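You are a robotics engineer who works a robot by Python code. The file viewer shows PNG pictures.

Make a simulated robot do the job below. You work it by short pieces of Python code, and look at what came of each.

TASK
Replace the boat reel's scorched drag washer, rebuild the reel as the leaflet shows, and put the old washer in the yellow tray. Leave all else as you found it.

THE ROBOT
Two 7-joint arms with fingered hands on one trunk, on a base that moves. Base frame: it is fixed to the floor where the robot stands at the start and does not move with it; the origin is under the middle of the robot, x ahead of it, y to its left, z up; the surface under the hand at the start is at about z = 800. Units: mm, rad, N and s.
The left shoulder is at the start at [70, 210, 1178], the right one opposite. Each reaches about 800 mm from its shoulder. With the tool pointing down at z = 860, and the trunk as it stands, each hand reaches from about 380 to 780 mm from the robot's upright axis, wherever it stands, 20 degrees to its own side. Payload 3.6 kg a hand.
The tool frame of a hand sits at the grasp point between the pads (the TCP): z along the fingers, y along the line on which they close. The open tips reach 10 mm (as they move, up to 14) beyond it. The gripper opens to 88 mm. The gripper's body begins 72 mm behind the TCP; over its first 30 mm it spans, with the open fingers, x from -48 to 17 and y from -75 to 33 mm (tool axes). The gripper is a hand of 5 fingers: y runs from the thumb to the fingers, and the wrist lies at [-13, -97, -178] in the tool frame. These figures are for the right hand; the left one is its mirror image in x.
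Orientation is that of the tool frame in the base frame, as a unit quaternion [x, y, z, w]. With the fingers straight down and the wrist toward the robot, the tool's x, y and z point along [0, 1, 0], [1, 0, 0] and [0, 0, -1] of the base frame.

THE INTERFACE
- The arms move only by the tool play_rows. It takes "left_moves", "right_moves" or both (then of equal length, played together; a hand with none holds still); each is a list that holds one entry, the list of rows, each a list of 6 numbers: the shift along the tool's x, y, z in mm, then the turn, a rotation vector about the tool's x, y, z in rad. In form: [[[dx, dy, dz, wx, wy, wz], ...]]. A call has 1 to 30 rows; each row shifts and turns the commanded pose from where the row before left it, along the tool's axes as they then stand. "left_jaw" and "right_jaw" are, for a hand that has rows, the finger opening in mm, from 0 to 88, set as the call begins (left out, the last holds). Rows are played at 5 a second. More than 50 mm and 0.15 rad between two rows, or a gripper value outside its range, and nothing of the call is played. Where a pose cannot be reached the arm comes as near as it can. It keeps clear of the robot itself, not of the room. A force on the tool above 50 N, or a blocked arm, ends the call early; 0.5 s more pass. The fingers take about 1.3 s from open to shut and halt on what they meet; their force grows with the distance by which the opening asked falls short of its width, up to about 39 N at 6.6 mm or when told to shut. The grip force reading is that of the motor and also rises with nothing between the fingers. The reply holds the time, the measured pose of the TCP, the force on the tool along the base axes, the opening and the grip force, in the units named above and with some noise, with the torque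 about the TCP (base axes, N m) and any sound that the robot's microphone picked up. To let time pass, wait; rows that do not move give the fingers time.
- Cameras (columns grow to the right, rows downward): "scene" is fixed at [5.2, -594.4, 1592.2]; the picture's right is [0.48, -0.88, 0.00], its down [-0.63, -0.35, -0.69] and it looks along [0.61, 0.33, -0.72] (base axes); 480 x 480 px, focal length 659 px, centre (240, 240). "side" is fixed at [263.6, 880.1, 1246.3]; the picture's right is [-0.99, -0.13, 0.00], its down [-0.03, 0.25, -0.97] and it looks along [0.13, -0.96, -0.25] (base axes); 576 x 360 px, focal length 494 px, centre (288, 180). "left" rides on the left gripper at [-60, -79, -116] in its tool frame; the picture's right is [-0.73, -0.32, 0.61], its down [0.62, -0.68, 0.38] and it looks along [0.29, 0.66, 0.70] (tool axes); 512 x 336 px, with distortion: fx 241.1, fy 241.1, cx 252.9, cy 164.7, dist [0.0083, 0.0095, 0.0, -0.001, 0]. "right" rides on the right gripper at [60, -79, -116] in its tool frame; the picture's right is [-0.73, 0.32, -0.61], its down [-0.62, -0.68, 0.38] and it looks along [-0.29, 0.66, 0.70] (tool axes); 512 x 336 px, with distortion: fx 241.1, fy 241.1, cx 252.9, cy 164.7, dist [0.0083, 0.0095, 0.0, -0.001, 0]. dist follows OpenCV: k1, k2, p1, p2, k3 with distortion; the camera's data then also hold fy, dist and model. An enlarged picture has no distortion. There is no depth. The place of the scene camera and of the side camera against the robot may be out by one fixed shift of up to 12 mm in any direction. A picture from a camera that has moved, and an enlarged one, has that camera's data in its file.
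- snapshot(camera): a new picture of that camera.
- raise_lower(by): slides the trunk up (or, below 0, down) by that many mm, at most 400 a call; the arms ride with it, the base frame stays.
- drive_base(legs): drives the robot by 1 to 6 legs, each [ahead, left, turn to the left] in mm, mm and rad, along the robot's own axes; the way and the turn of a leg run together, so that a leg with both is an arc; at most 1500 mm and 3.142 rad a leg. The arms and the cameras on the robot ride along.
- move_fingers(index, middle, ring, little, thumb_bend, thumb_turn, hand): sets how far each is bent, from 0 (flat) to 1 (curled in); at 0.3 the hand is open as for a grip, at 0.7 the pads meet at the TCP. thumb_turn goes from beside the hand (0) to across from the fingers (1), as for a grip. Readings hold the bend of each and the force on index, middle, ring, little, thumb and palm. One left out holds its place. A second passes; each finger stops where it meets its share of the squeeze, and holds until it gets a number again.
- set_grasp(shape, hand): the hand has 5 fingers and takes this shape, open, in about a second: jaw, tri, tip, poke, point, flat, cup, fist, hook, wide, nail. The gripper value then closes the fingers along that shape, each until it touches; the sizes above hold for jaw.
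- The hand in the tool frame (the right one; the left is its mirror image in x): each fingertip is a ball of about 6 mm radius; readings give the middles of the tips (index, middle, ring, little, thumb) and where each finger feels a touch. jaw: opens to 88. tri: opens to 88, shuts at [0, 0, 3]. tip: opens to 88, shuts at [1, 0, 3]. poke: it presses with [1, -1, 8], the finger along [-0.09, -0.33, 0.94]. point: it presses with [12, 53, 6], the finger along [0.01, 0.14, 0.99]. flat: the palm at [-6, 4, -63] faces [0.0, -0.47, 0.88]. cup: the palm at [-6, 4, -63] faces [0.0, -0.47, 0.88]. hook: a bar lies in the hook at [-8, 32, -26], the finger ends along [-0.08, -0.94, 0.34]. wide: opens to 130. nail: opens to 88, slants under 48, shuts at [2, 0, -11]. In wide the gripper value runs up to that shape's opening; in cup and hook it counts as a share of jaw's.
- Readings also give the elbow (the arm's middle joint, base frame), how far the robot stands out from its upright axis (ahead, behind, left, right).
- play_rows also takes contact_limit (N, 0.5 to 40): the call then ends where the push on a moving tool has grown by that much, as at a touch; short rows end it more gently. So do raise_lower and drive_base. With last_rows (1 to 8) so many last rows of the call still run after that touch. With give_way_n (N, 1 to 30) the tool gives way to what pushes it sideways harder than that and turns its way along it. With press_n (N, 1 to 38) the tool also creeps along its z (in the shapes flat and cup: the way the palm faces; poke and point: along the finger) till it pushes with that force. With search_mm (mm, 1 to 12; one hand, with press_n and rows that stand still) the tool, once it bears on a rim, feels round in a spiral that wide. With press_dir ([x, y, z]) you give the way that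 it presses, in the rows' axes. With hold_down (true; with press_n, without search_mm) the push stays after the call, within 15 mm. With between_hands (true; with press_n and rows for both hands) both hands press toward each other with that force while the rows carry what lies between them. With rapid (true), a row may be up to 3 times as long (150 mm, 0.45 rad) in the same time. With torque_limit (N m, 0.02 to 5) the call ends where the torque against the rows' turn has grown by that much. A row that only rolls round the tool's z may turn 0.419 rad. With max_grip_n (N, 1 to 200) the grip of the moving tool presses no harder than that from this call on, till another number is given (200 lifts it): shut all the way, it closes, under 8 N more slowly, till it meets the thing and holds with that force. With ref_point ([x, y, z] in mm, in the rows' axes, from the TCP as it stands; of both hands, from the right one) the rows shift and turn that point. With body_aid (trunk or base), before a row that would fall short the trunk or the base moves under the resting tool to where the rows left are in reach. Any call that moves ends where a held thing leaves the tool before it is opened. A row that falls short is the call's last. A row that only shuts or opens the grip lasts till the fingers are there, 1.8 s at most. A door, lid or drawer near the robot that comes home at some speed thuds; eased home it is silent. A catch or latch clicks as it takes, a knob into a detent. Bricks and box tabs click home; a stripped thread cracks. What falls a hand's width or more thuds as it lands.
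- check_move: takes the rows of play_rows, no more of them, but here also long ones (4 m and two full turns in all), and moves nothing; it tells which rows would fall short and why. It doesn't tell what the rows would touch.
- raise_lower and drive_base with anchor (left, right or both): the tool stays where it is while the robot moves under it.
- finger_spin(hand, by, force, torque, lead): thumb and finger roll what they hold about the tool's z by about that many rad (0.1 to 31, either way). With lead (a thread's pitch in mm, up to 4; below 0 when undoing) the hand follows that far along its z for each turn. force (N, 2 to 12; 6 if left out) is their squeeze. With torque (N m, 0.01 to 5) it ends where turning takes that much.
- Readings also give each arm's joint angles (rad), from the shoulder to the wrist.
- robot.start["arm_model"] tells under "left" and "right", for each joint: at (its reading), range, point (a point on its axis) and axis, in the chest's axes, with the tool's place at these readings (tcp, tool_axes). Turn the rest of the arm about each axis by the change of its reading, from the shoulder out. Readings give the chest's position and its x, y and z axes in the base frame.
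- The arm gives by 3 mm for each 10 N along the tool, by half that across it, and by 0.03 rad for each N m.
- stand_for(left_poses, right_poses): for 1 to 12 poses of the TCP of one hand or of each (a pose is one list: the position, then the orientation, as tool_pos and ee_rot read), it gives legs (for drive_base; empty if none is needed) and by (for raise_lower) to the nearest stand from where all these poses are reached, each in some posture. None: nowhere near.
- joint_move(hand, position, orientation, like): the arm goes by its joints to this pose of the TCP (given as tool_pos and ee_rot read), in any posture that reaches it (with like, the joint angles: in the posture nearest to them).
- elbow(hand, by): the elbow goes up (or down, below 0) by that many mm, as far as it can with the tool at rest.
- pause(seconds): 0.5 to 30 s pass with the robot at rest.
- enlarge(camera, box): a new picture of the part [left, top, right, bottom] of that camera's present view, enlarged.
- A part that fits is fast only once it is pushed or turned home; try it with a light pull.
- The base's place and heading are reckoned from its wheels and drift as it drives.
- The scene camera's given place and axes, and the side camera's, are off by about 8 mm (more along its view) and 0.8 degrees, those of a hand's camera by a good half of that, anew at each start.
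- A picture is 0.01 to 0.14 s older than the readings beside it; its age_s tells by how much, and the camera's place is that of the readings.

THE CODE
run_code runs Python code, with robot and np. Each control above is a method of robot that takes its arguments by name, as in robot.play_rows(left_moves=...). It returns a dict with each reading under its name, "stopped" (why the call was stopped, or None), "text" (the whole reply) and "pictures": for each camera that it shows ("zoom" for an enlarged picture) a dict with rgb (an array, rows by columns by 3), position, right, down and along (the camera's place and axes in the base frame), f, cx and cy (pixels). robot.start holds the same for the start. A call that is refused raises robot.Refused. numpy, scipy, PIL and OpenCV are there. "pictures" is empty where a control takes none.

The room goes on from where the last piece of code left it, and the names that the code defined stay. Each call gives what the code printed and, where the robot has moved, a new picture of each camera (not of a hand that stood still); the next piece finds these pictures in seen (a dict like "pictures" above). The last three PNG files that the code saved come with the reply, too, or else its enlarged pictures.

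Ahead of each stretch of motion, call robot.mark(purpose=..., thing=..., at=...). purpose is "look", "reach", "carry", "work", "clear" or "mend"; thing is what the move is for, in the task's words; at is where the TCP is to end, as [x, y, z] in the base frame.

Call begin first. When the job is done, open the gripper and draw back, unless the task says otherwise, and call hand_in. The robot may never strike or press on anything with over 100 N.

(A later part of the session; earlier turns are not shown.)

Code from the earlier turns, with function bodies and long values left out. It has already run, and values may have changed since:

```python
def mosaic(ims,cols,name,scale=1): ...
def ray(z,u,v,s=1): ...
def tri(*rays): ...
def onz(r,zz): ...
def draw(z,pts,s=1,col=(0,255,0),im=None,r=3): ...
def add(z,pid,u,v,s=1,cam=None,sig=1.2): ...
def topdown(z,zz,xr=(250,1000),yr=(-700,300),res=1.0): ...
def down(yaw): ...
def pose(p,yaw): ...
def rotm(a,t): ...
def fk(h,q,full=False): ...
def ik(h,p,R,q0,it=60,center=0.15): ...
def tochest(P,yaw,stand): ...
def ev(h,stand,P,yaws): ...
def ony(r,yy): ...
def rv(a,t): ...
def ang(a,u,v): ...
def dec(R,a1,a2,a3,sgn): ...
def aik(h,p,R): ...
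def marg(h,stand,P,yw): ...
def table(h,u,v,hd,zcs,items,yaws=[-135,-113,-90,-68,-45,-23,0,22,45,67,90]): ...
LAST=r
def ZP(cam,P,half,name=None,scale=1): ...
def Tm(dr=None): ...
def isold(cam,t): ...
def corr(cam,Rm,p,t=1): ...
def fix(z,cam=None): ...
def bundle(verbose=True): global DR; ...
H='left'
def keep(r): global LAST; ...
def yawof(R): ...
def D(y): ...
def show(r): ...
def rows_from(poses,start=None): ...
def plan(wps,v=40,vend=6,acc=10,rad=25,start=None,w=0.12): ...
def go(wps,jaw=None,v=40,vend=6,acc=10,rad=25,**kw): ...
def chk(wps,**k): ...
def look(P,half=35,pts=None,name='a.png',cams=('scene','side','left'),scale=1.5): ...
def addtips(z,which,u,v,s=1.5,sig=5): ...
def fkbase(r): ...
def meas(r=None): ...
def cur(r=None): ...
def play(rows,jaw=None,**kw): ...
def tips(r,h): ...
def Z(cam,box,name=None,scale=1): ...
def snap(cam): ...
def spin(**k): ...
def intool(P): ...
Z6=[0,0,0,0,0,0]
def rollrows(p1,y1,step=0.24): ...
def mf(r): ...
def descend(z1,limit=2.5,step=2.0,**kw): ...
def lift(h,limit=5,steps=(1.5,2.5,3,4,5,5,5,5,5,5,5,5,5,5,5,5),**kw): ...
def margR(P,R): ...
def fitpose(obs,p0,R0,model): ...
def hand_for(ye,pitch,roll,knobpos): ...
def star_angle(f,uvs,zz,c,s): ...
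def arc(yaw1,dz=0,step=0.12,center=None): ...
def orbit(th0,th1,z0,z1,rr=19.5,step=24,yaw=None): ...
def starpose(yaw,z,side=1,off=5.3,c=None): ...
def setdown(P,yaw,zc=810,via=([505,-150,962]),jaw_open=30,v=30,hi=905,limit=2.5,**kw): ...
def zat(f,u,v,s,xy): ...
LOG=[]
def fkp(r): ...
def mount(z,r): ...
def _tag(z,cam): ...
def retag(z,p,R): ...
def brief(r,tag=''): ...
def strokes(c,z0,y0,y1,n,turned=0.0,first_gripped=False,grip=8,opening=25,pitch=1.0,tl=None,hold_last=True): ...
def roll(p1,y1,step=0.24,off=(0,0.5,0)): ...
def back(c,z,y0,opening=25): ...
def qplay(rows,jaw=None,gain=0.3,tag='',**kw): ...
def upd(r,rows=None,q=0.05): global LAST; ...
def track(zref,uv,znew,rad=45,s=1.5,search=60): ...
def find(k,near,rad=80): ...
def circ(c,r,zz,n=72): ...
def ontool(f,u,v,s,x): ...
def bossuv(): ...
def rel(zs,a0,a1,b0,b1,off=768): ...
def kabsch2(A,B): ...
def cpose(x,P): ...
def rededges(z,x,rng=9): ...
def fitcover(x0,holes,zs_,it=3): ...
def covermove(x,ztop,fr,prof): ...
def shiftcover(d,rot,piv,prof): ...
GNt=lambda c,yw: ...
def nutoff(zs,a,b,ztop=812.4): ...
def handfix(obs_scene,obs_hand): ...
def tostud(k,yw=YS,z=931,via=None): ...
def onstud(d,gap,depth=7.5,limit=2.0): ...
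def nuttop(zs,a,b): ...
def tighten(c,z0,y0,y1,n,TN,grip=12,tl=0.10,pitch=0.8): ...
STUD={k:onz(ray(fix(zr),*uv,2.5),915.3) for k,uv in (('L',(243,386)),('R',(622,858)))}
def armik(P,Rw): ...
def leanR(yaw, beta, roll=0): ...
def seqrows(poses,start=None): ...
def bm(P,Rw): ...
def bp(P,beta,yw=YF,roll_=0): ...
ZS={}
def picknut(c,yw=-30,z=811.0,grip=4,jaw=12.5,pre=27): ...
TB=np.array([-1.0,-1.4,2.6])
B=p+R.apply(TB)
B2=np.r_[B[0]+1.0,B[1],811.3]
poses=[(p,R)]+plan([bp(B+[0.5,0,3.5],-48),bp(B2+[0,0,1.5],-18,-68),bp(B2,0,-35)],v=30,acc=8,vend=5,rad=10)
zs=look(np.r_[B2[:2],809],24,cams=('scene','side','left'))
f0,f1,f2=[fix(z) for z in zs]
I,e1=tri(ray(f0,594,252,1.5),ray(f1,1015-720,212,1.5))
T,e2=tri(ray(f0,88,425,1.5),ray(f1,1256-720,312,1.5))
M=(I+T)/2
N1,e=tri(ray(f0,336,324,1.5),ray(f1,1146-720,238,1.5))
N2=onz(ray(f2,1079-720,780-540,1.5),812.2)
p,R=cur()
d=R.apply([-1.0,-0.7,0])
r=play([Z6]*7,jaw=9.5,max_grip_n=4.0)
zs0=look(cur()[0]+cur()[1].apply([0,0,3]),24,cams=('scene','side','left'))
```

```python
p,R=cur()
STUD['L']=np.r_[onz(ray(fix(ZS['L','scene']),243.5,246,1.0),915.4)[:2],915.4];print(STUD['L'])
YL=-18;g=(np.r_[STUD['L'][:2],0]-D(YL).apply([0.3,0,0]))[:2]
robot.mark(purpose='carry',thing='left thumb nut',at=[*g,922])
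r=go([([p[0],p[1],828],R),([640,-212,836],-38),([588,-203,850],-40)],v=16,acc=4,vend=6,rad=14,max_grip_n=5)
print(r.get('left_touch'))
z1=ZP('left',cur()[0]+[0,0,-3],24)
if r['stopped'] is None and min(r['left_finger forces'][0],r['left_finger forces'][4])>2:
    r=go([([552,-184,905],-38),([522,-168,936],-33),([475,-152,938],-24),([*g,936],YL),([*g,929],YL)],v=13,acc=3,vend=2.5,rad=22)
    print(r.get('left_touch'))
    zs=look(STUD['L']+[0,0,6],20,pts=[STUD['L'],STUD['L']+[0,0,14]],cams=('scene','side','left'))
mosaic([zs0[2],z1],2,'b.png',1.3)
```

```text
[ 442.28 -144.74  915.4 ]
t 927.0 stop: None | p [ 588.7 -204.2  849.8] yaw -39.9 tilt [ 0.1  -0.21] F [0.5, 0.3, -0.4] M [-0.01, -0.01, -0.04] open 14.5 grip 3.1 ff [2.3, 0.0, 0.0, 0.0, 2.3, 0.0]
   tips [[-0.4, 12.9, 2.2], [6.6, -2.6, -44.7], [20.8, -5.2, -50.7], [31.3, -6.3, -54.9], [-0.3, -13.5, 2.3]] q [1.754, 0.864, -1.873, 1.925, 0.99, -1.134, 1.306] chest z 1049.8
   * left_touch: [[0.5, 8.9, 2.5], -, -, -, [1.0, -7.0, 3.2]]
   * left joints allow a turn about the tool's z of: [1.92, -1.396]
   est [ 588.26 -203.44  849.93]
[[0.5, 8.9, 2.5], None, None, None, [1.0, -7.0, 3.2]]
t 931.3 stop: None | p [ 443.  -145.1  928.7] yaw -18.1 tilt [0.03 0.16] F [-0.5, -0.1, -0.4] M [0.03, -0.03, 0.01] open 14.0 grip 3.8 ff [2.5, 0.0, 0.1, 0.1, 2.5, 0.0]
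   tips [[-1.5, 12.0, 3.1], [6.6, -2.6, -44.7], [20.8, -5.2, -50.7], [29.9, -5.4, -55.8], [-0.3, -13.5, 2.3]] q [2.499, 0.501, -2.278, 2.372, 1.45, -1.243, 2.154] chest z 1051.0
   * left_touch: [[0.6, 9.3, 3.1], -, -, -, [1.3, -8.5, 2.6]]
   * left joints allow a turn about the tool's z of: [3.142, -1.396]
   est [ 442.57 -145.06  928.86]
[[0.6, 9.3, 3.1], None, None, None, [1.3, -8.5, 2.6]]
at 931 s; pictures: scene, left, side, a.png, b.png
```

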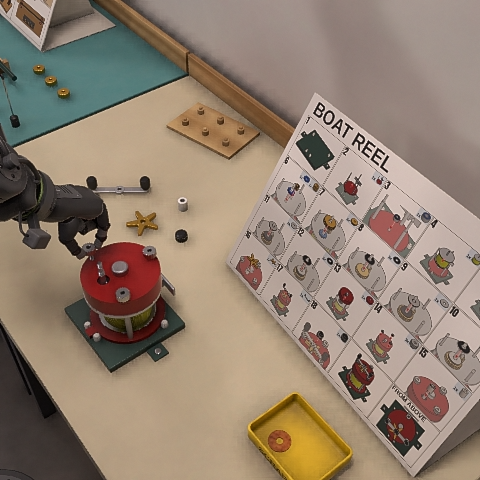

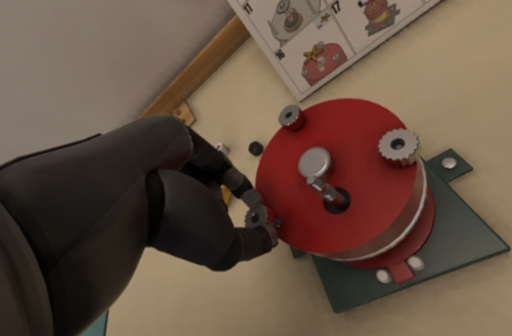

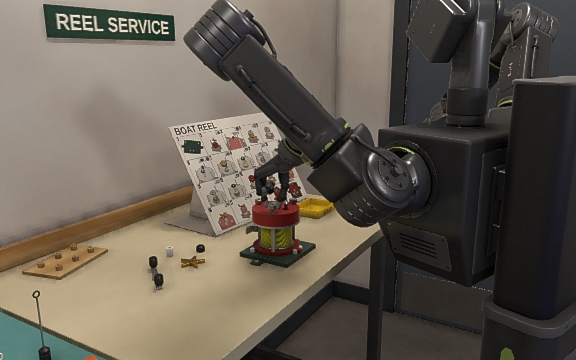

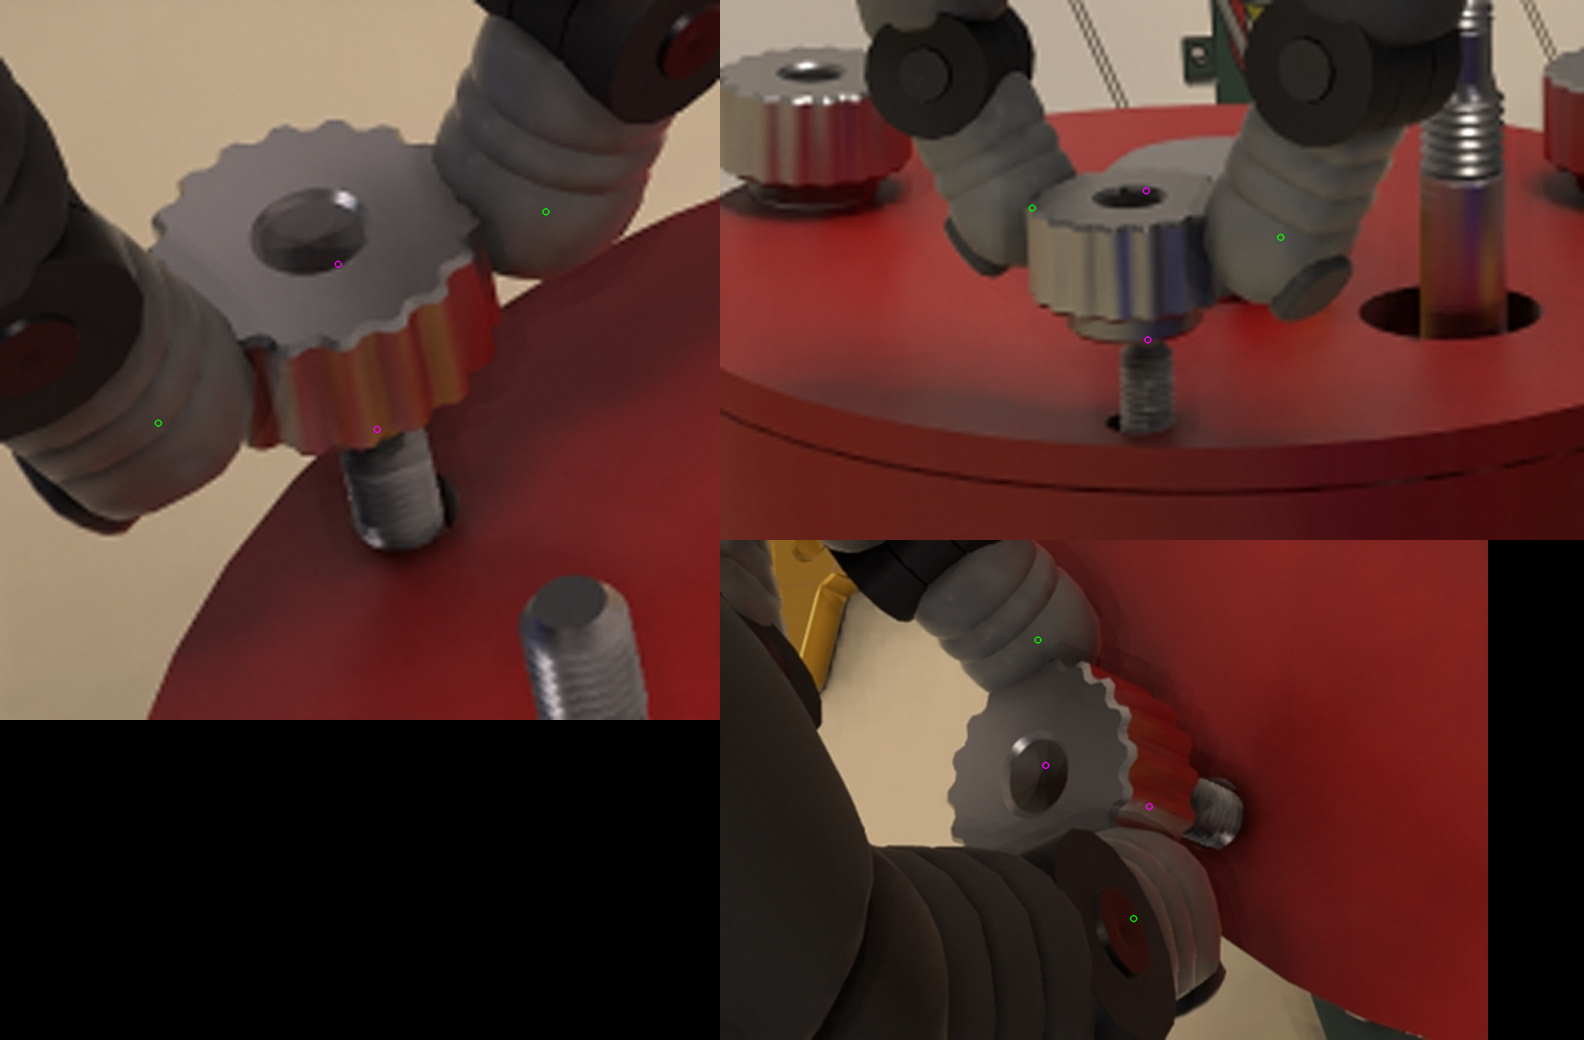

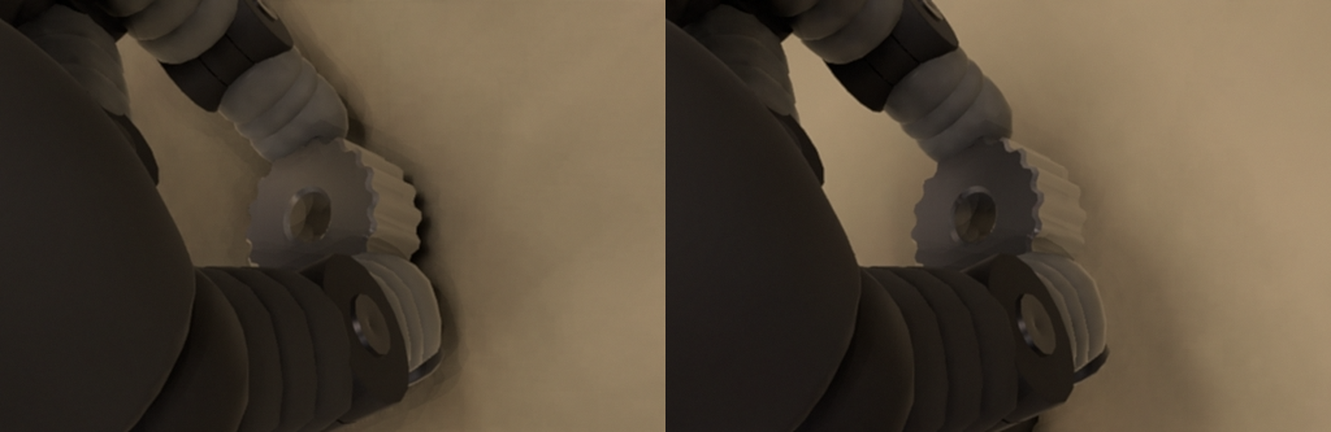

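```python
Nt=nuttop(zs,(310,231),(1130,197))
f0,f1,f2=[fix(z) for z in zs]
St,e=tri(ray(fix(ZS['L','scene']),243.5,246,1.0),ray(f1,1146.5-720,341,1.5));print(St,e,'offset',St-Nt)
def nutmodel(Nt,ax=(0,0)):
    a=np.r_[ax,1.0];a/=np.linalg.norm(a);u=np.cross([0,1,0],a);u/=np.linalg.norm(u);v=np.cross(a,u);t=np.linspace(0,2*np.pi,30,endpoint=False)[:,None]
    return np.vstack([Nt-a*h+r_*(u*np.cos(t)+v*np.sin(t)) for r_,h in ((9,0),(9,8.5),(6,11.7),(3.1,0))])
M=nutmodel(Nt)
mosaic([draw(f0,M,2,(0,255,0),r=1.5),draw(f1,M,2.4,(0,255,0),r=1.5)[:,200:1200]],2,'a.png')
```

```text
[ 443.35 -142.01  929.64] [0.03, 0.03]
[ 442.35 -144.67  915.31] [0.01, 0.01] offset [ -0.99  -2.66 -14.33]
at 931 s; pictures: a.png
```

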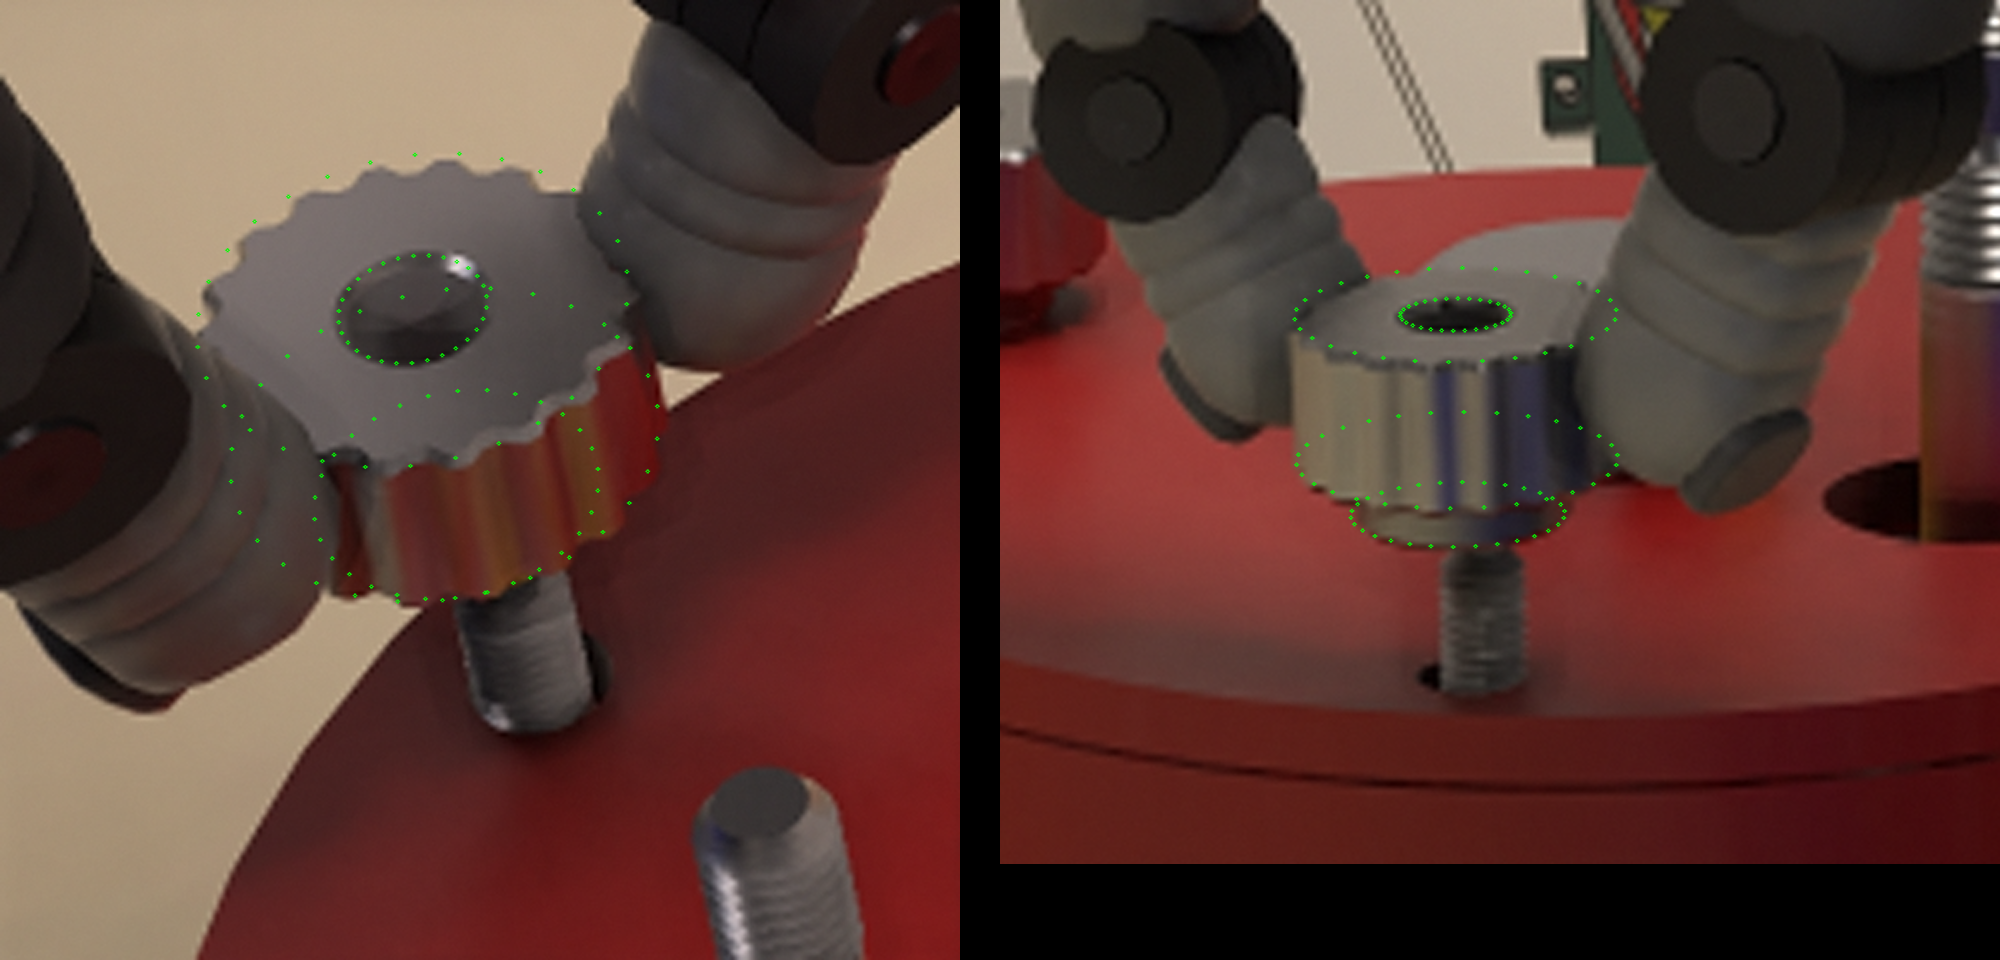

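```python
STUD['L']=np.r_[St[:2],915.35]
p,R=cur();d=np.array([-0.8,-2.4])
r=qplay(rows_from([(p+np.r_[d*s,-z],R) for s,z in ((0.3,0.3),(0.65,0.8),(0.9,1.2),(1,1.4))])+[Z6],gain=0,tag='align')
zs=look(STUD['L']+[0,0,6],20,pts=[STUD['L'],STUD['L']+[0,0,12.9]],cams=('scene','side','left'))
```

```text
align t 932.5 p [ 442.6 -147.2  929.7] yaw -18 F [ 0.5 -0.3 -0.5] Mz 0.0 open 13.5 ff [2.7, 0.0, 2.9]
at 933 s; pictures: scene, side, a.png
```

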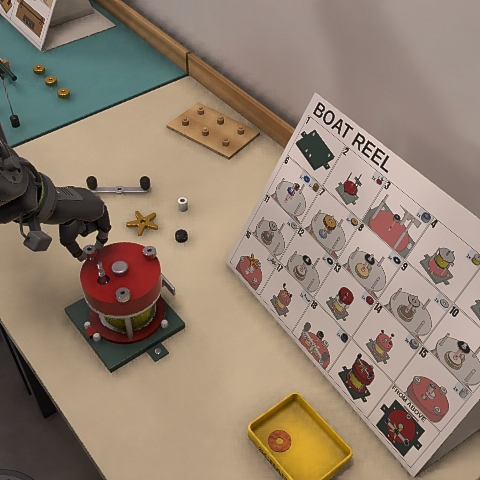

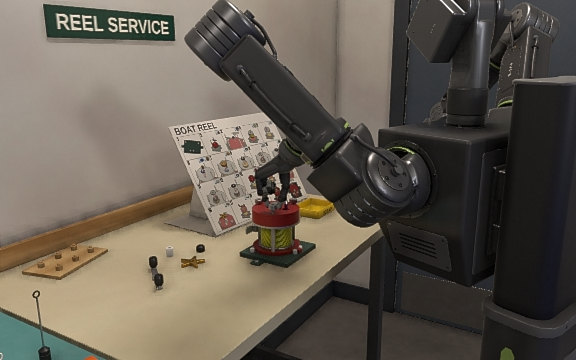

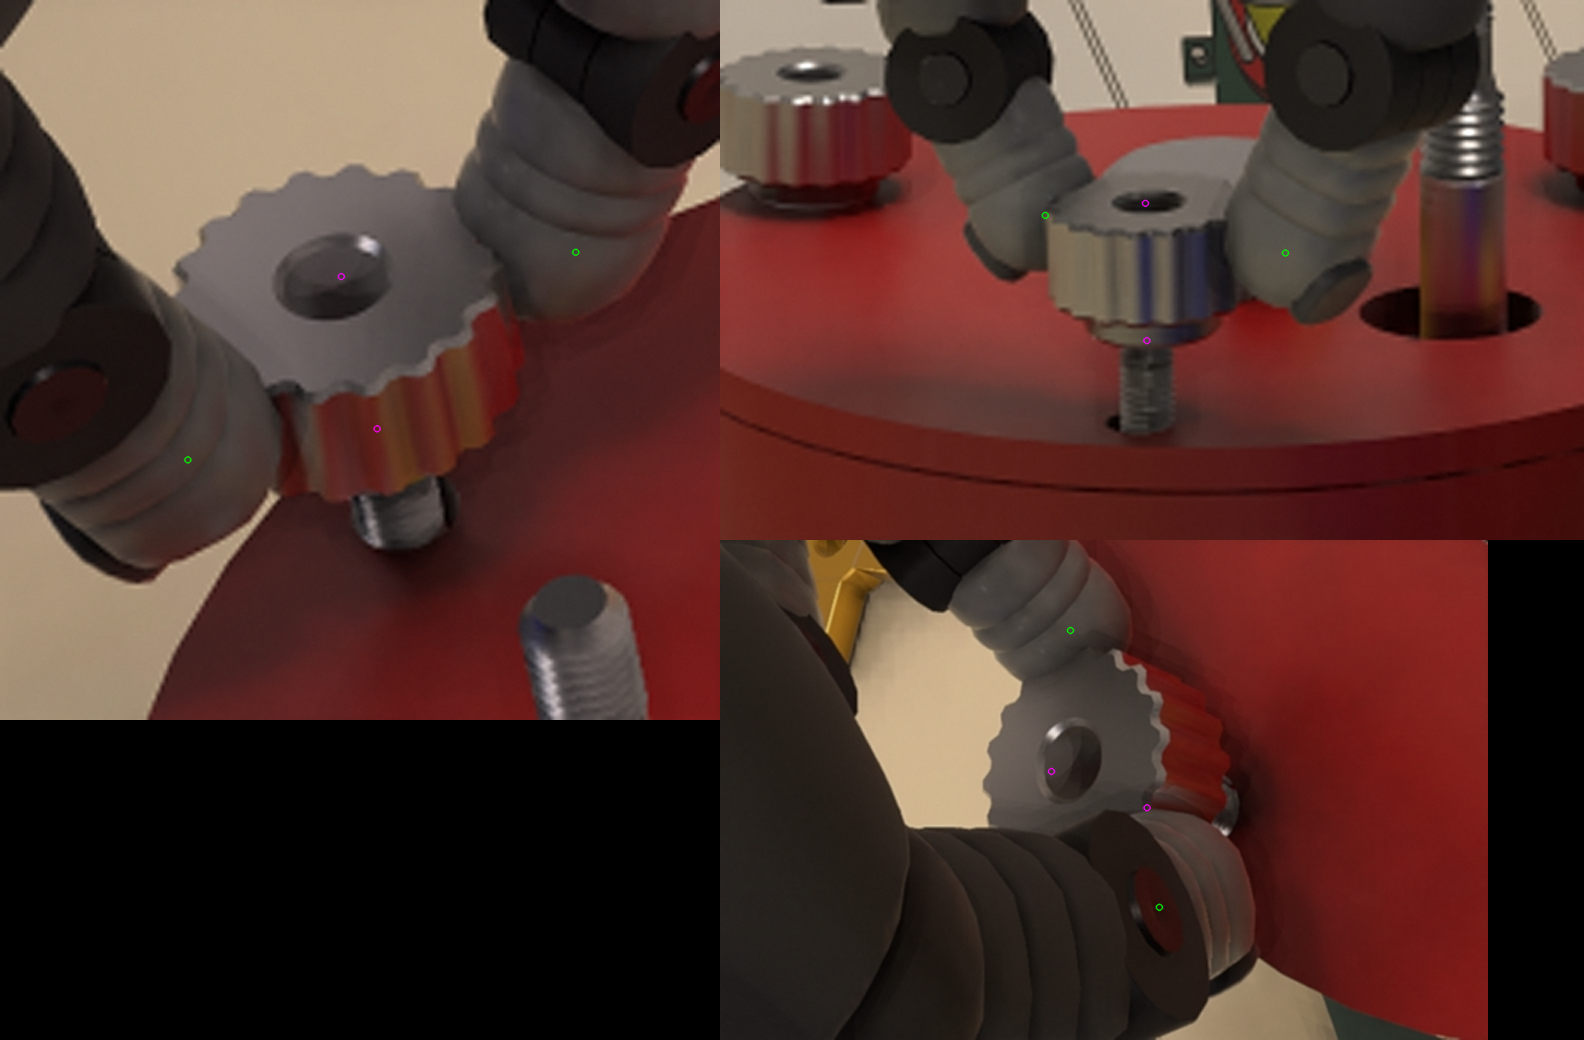

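```python
Nt=nuttop(zs,(334,279),(1149,201));d=St-Nt+[0.25,0.1,0];print(d)
gap=Nt[2]-11.7-St[2]
p,R=cur()
qplay(rows_from([(p+np.r_[d[:2]*0.9,-0.4],R)])+[Z6],gain=0,tag='align')
zs=look(STUD['L']+[0,0,6],20,pts=[STUD['L'],STUD['L']+[0,0,12.6]],cams=('scene','side','left'))
```

```text
[ 441.92 -144.57  928.47] [0.08, 0.08]
[  0.68  -0.   -13.16]
align t 933.0 p [ 442.4 -147.6  929.3] yaw -18 F [-1.1  0.4 -0.7] Mz -0.02 open 13.5 ff [2.7, 0.1, 2.8]
at 933 s; pictures: scene, side, a.png
```

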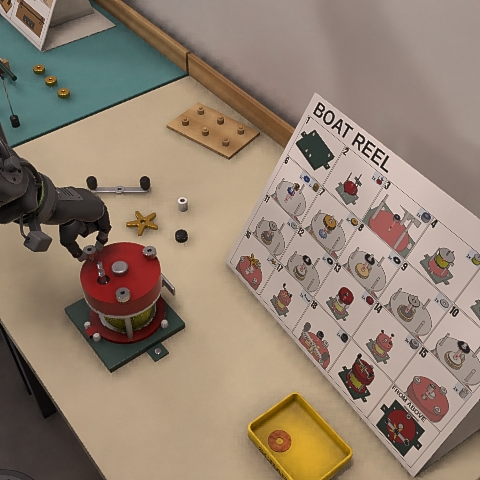

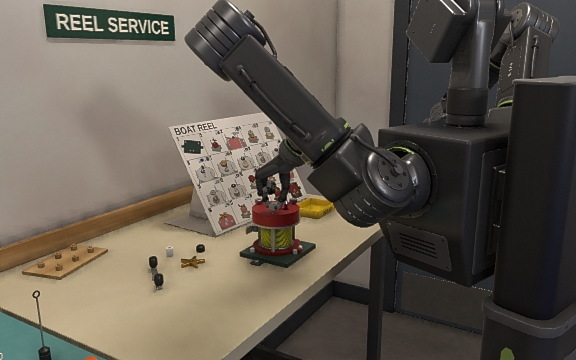

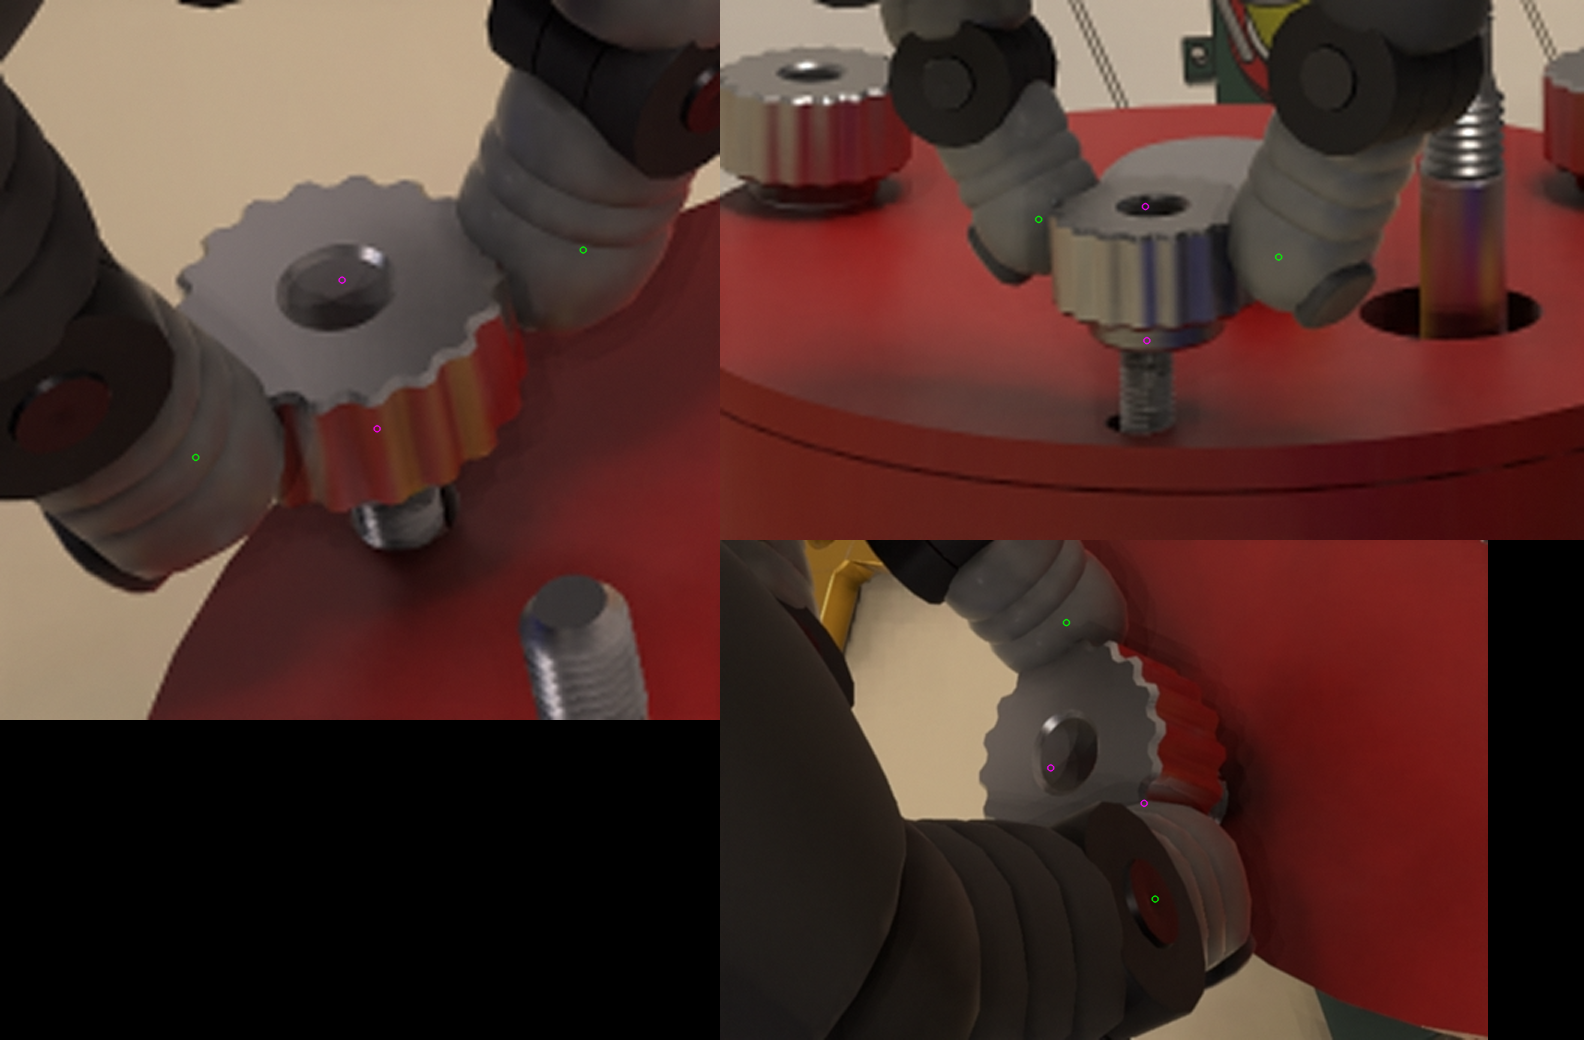

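```python
Nt=nuttop(zs,(337,290),(1153,205));d=St-Nt+[0.25,0.1,0];print(d)
p,R=cur()
qplay(rows_from([(p+np.r_[d[:2]*0.5,0],R),(p+np.r_[d[:2],0],R)])+[Z6],gain=0,tag='align')
zs=look(STUD['L']+[0,0,6],20,pts=[STUD['L'],STUD['L']+[0,0,12.6]],cams=('scene','side','left'))
```

```text
[ 441.62 -144.9   928.01] [0.07, 0.07]
[  0.98   0.33 -12.7 ]
align t 933.7 p [ 441.8 -148.   926.3] yaw -18 F [-0.4 -0.2 -0.2] Mz -0.01 open 13.1 ff [2.7, 0.0, 3.0]
at 934 s; pictures: scene, side, a.png
```

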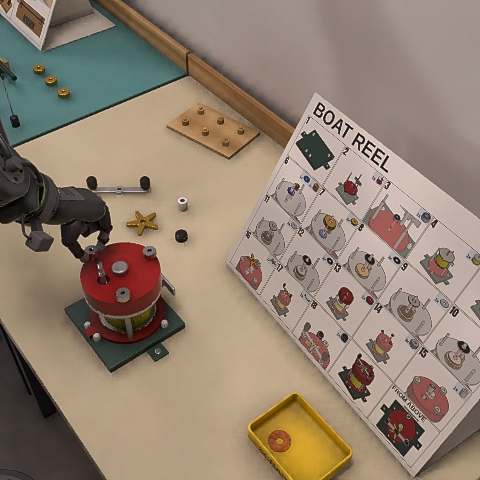

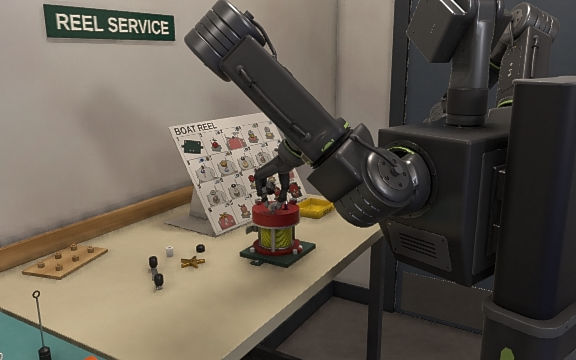

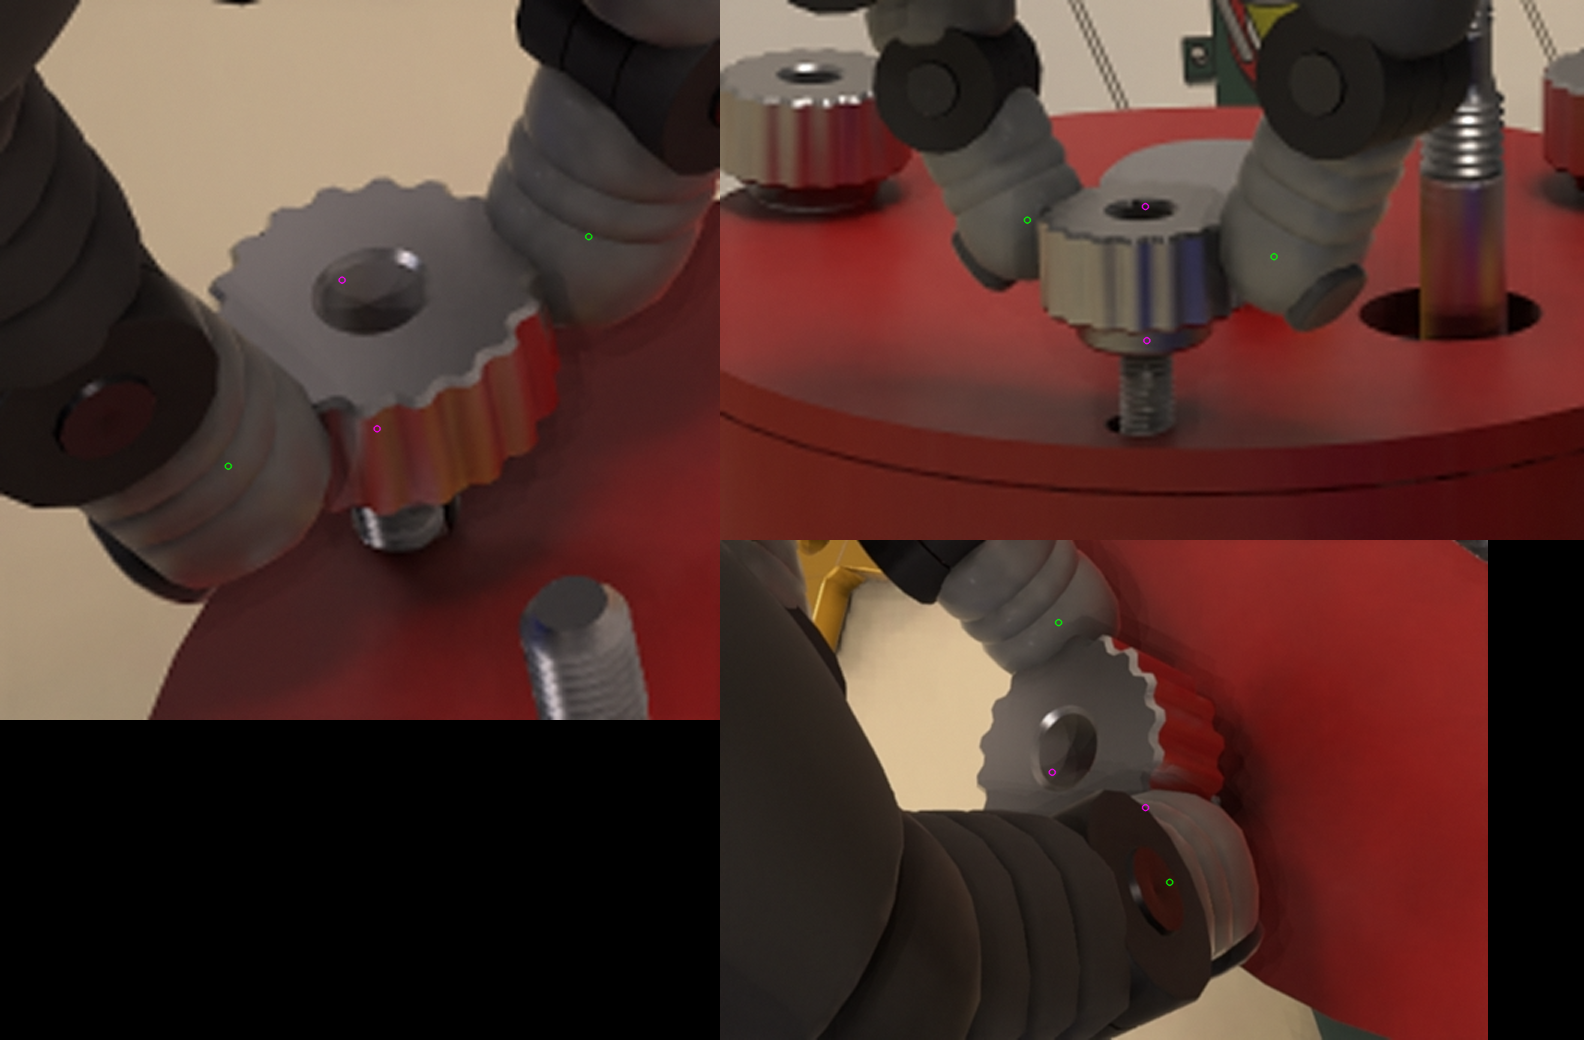

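```python
Nt=nuttop(zs,(371,293),(1139,208));d=St-Nt+[0.25,0.1,0];print(d)
p,R=cur()
qplay(rows_from([(p+np.r_[d[:2]*0.4,0],R),(p+np.r_[d[:2]*0.8,0],R)])+[Z6],gain=0,tag='align')
zs=look(STUD['L']+[0,0,6],20,pts=[STUD['L'],STUD['L']+[0,0,12.4]],cams=('scene','side','left'))
```

```text
[ 442.99 -146.16  927.23] [0.18, 0.18]
[ -0.38   1.59 -11.93]
align t 934.4 p [ 443.6 -145.6  928. ] yaw -18 F [0.9 0.5 0. ] Mz -0.03 open 13.1 ff [2.7, 0.1, 2.7]
at 934 s; pictures: scene, side, a.png
```

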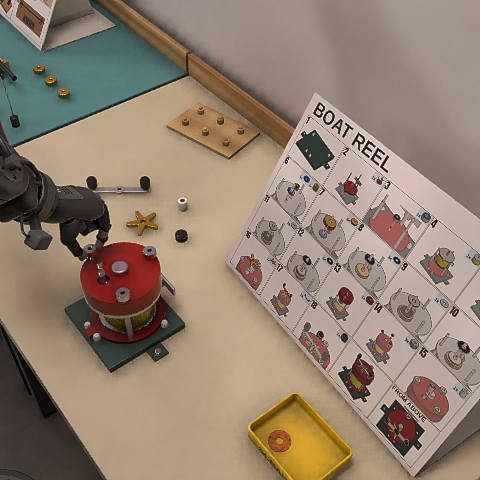

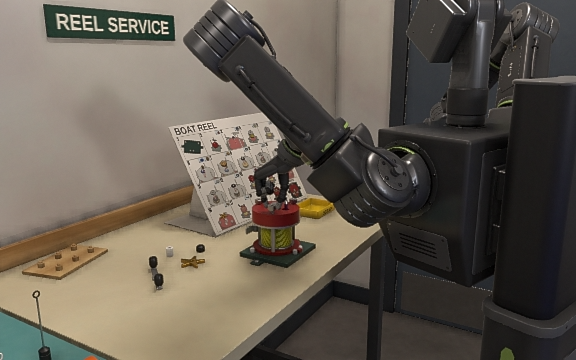

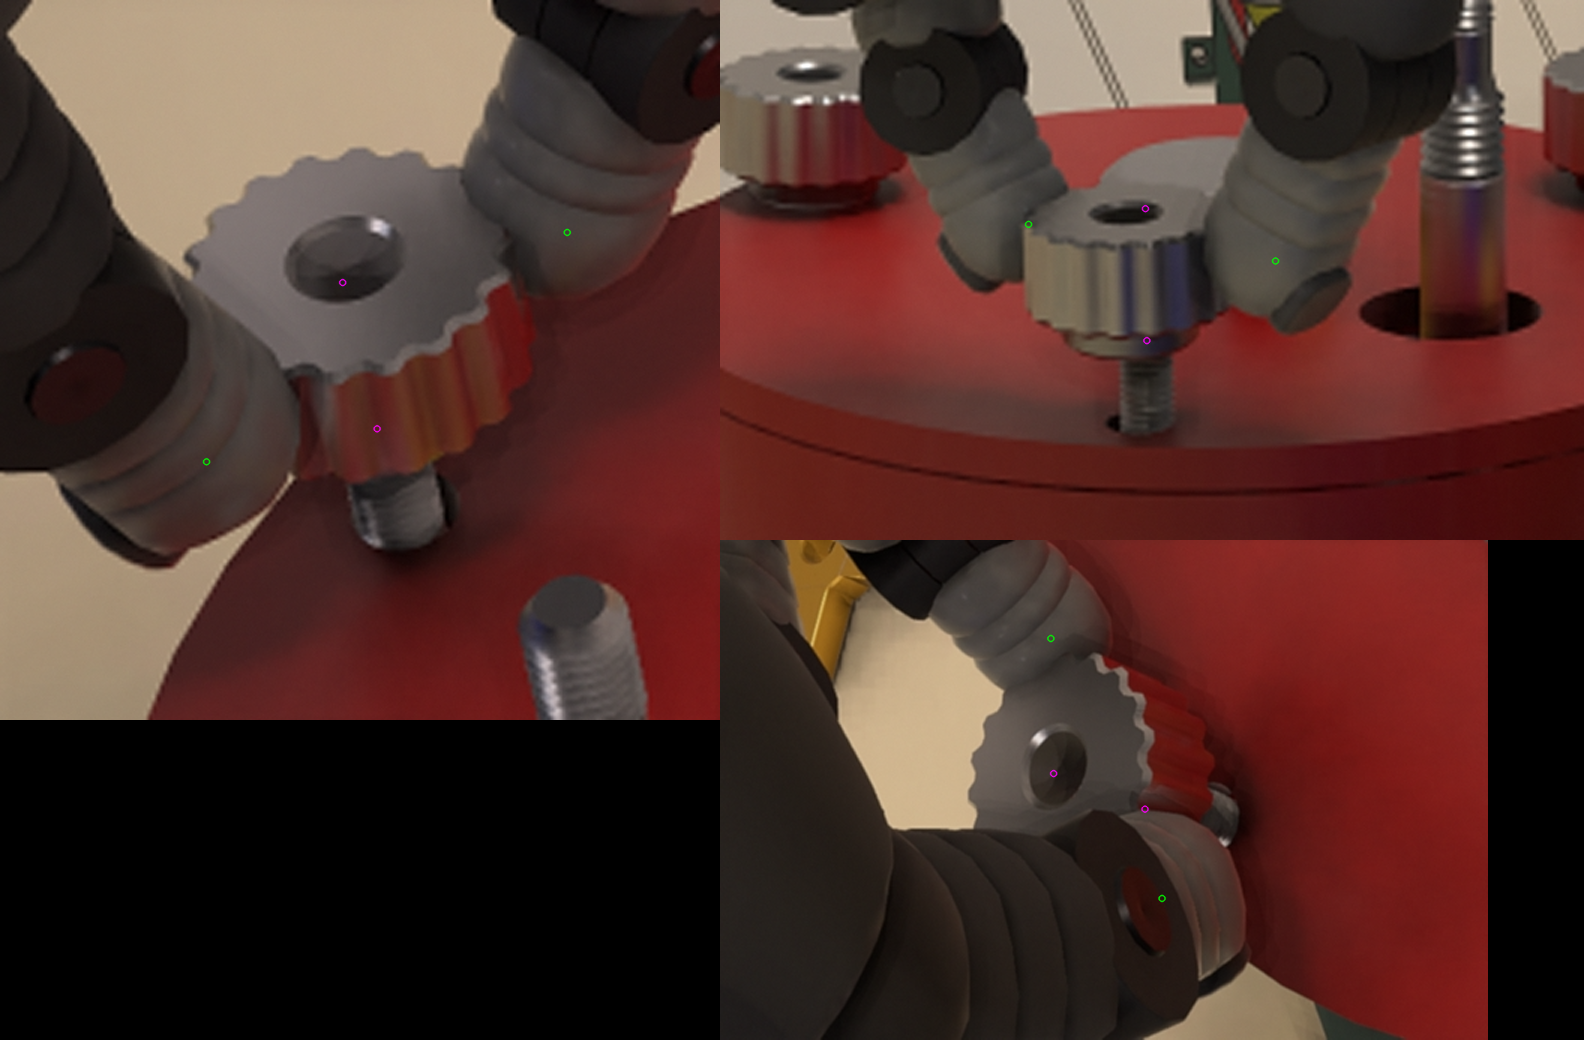

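```python
Nt=nuttop(zs,(345,260),(1125,212));print(St-Nt)
for L_ in LOG[-4:]: print(L_)
r=robot.pause(seconds=1.0);LAST=r;brief(r)
zs=look(STUD['L']+[0,0,6],20,pts=[STUD['L'],STUD['L']+[0,0,12.4]],cams=('scene','side','left'))
```

```text
[ 443.96 -143.67  927.64] [0.09, 0.09]
[ -1.61  -1.01 -12.33]
(932.5, array([ 441.77, -147.46,  927.46]), array([ 442.6, -147.2,  929.7]), np.float64(-18.028669268328525), array([ 440.26, -144.93,  930.94]))
(933.0, array([ 442.38, -147.46,  927.06]), array([ 442.4, -147.6,  929.3]), np.float64(-18.028669268328525), array([ 440.03, -145.15,  930.81]))
(933.7, array([ 443.37, -147.13,  927.06]), array([ 441.8, -148. ,  926.3]), np.float64(-18.028669268328525), array([ 441.78, -145.98,  930.03]))
(934.4, array([ 443.06, -145.86,  927.06]), array([ 443.6, -145.6,  928. ]), np.float64(-18.028669268328525), array([ 442.25, -143.14,  930.04]))
 t 935.4 p [ 443.6 -145.4  928.2] yaw -18 F [-0.06 -0.26 -0.32] Mz 0.01 open 13.1 ff [2.7, 0.1, 2.8]
at 935 s; pictures: scene, side, a.png
```

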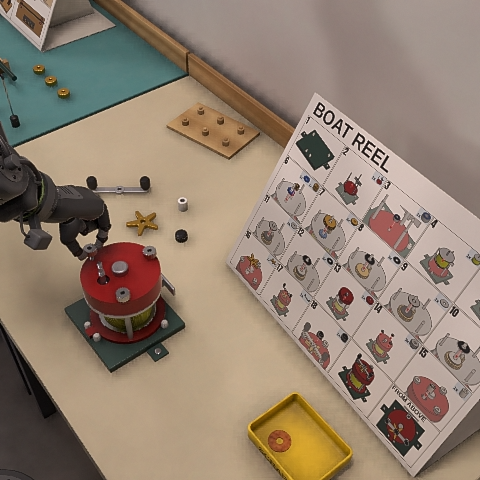

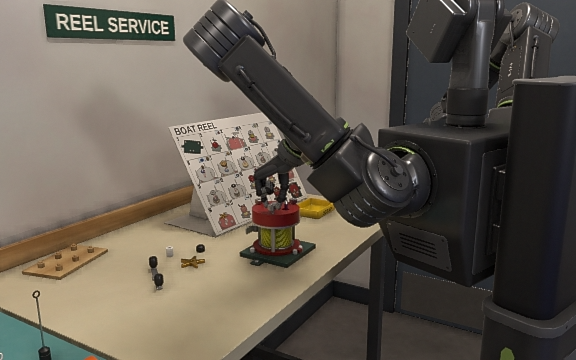

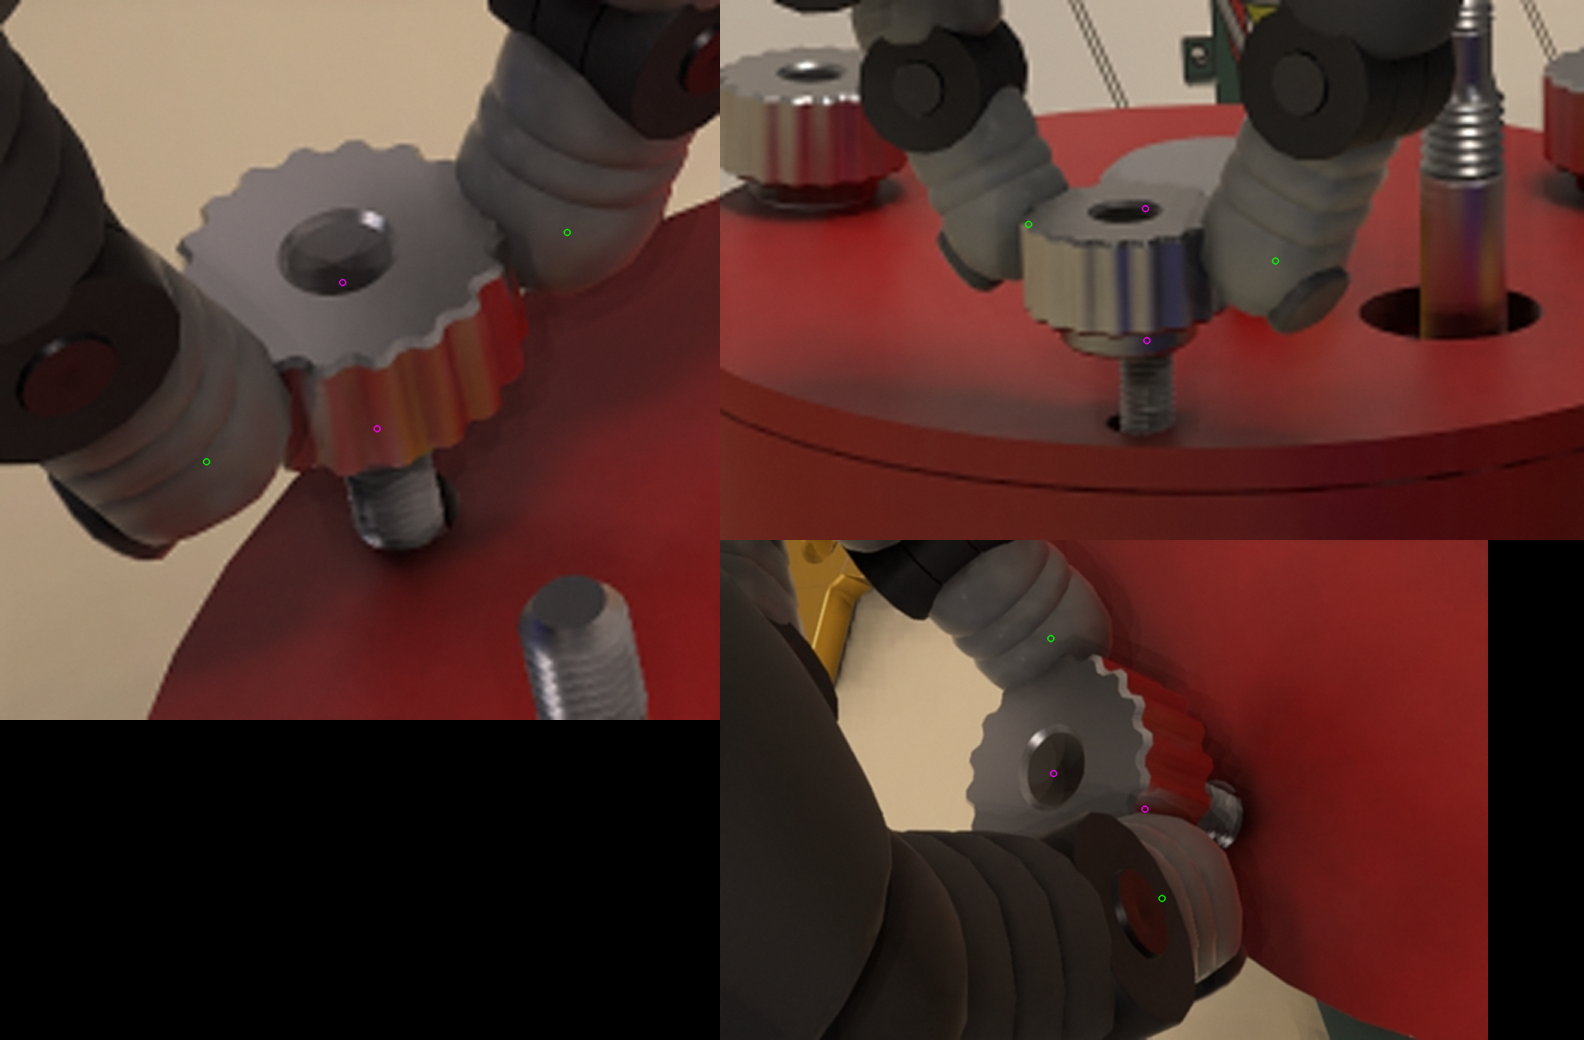

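```python
p,R=cur();tgt=np.array([442.1,-147.3,926.8])
qplay(rows_from([(p+(tgt-p)*s,R) for s in (0.4,0.8,1)])+[Z6,Z6,Z6],gain=0,tag='align');print(LOG[-1])
zs=look(STUD['L']+[0,0,6],20,pts=[STUD['L'],STUD['L']+[0,0,12.4]],cams=('scene','side','left'))
```

```text
align t 936.7 p [ 443.5 -147.2  926.8] yaw -18 F [-0.09 -0.01 -0.52] Mz -0.02 open 13.1 ff [2.7, 0.0, 2.8]  
(936.7, array([ 442.1, -147.3,  926.8]), array([ 443.5, -147.2,  926.8]), np.float64(-18.028669268328525), array([ 441.64, -144.54,  929.67]))
at 937 s; pictures: scene, side, a.png
```

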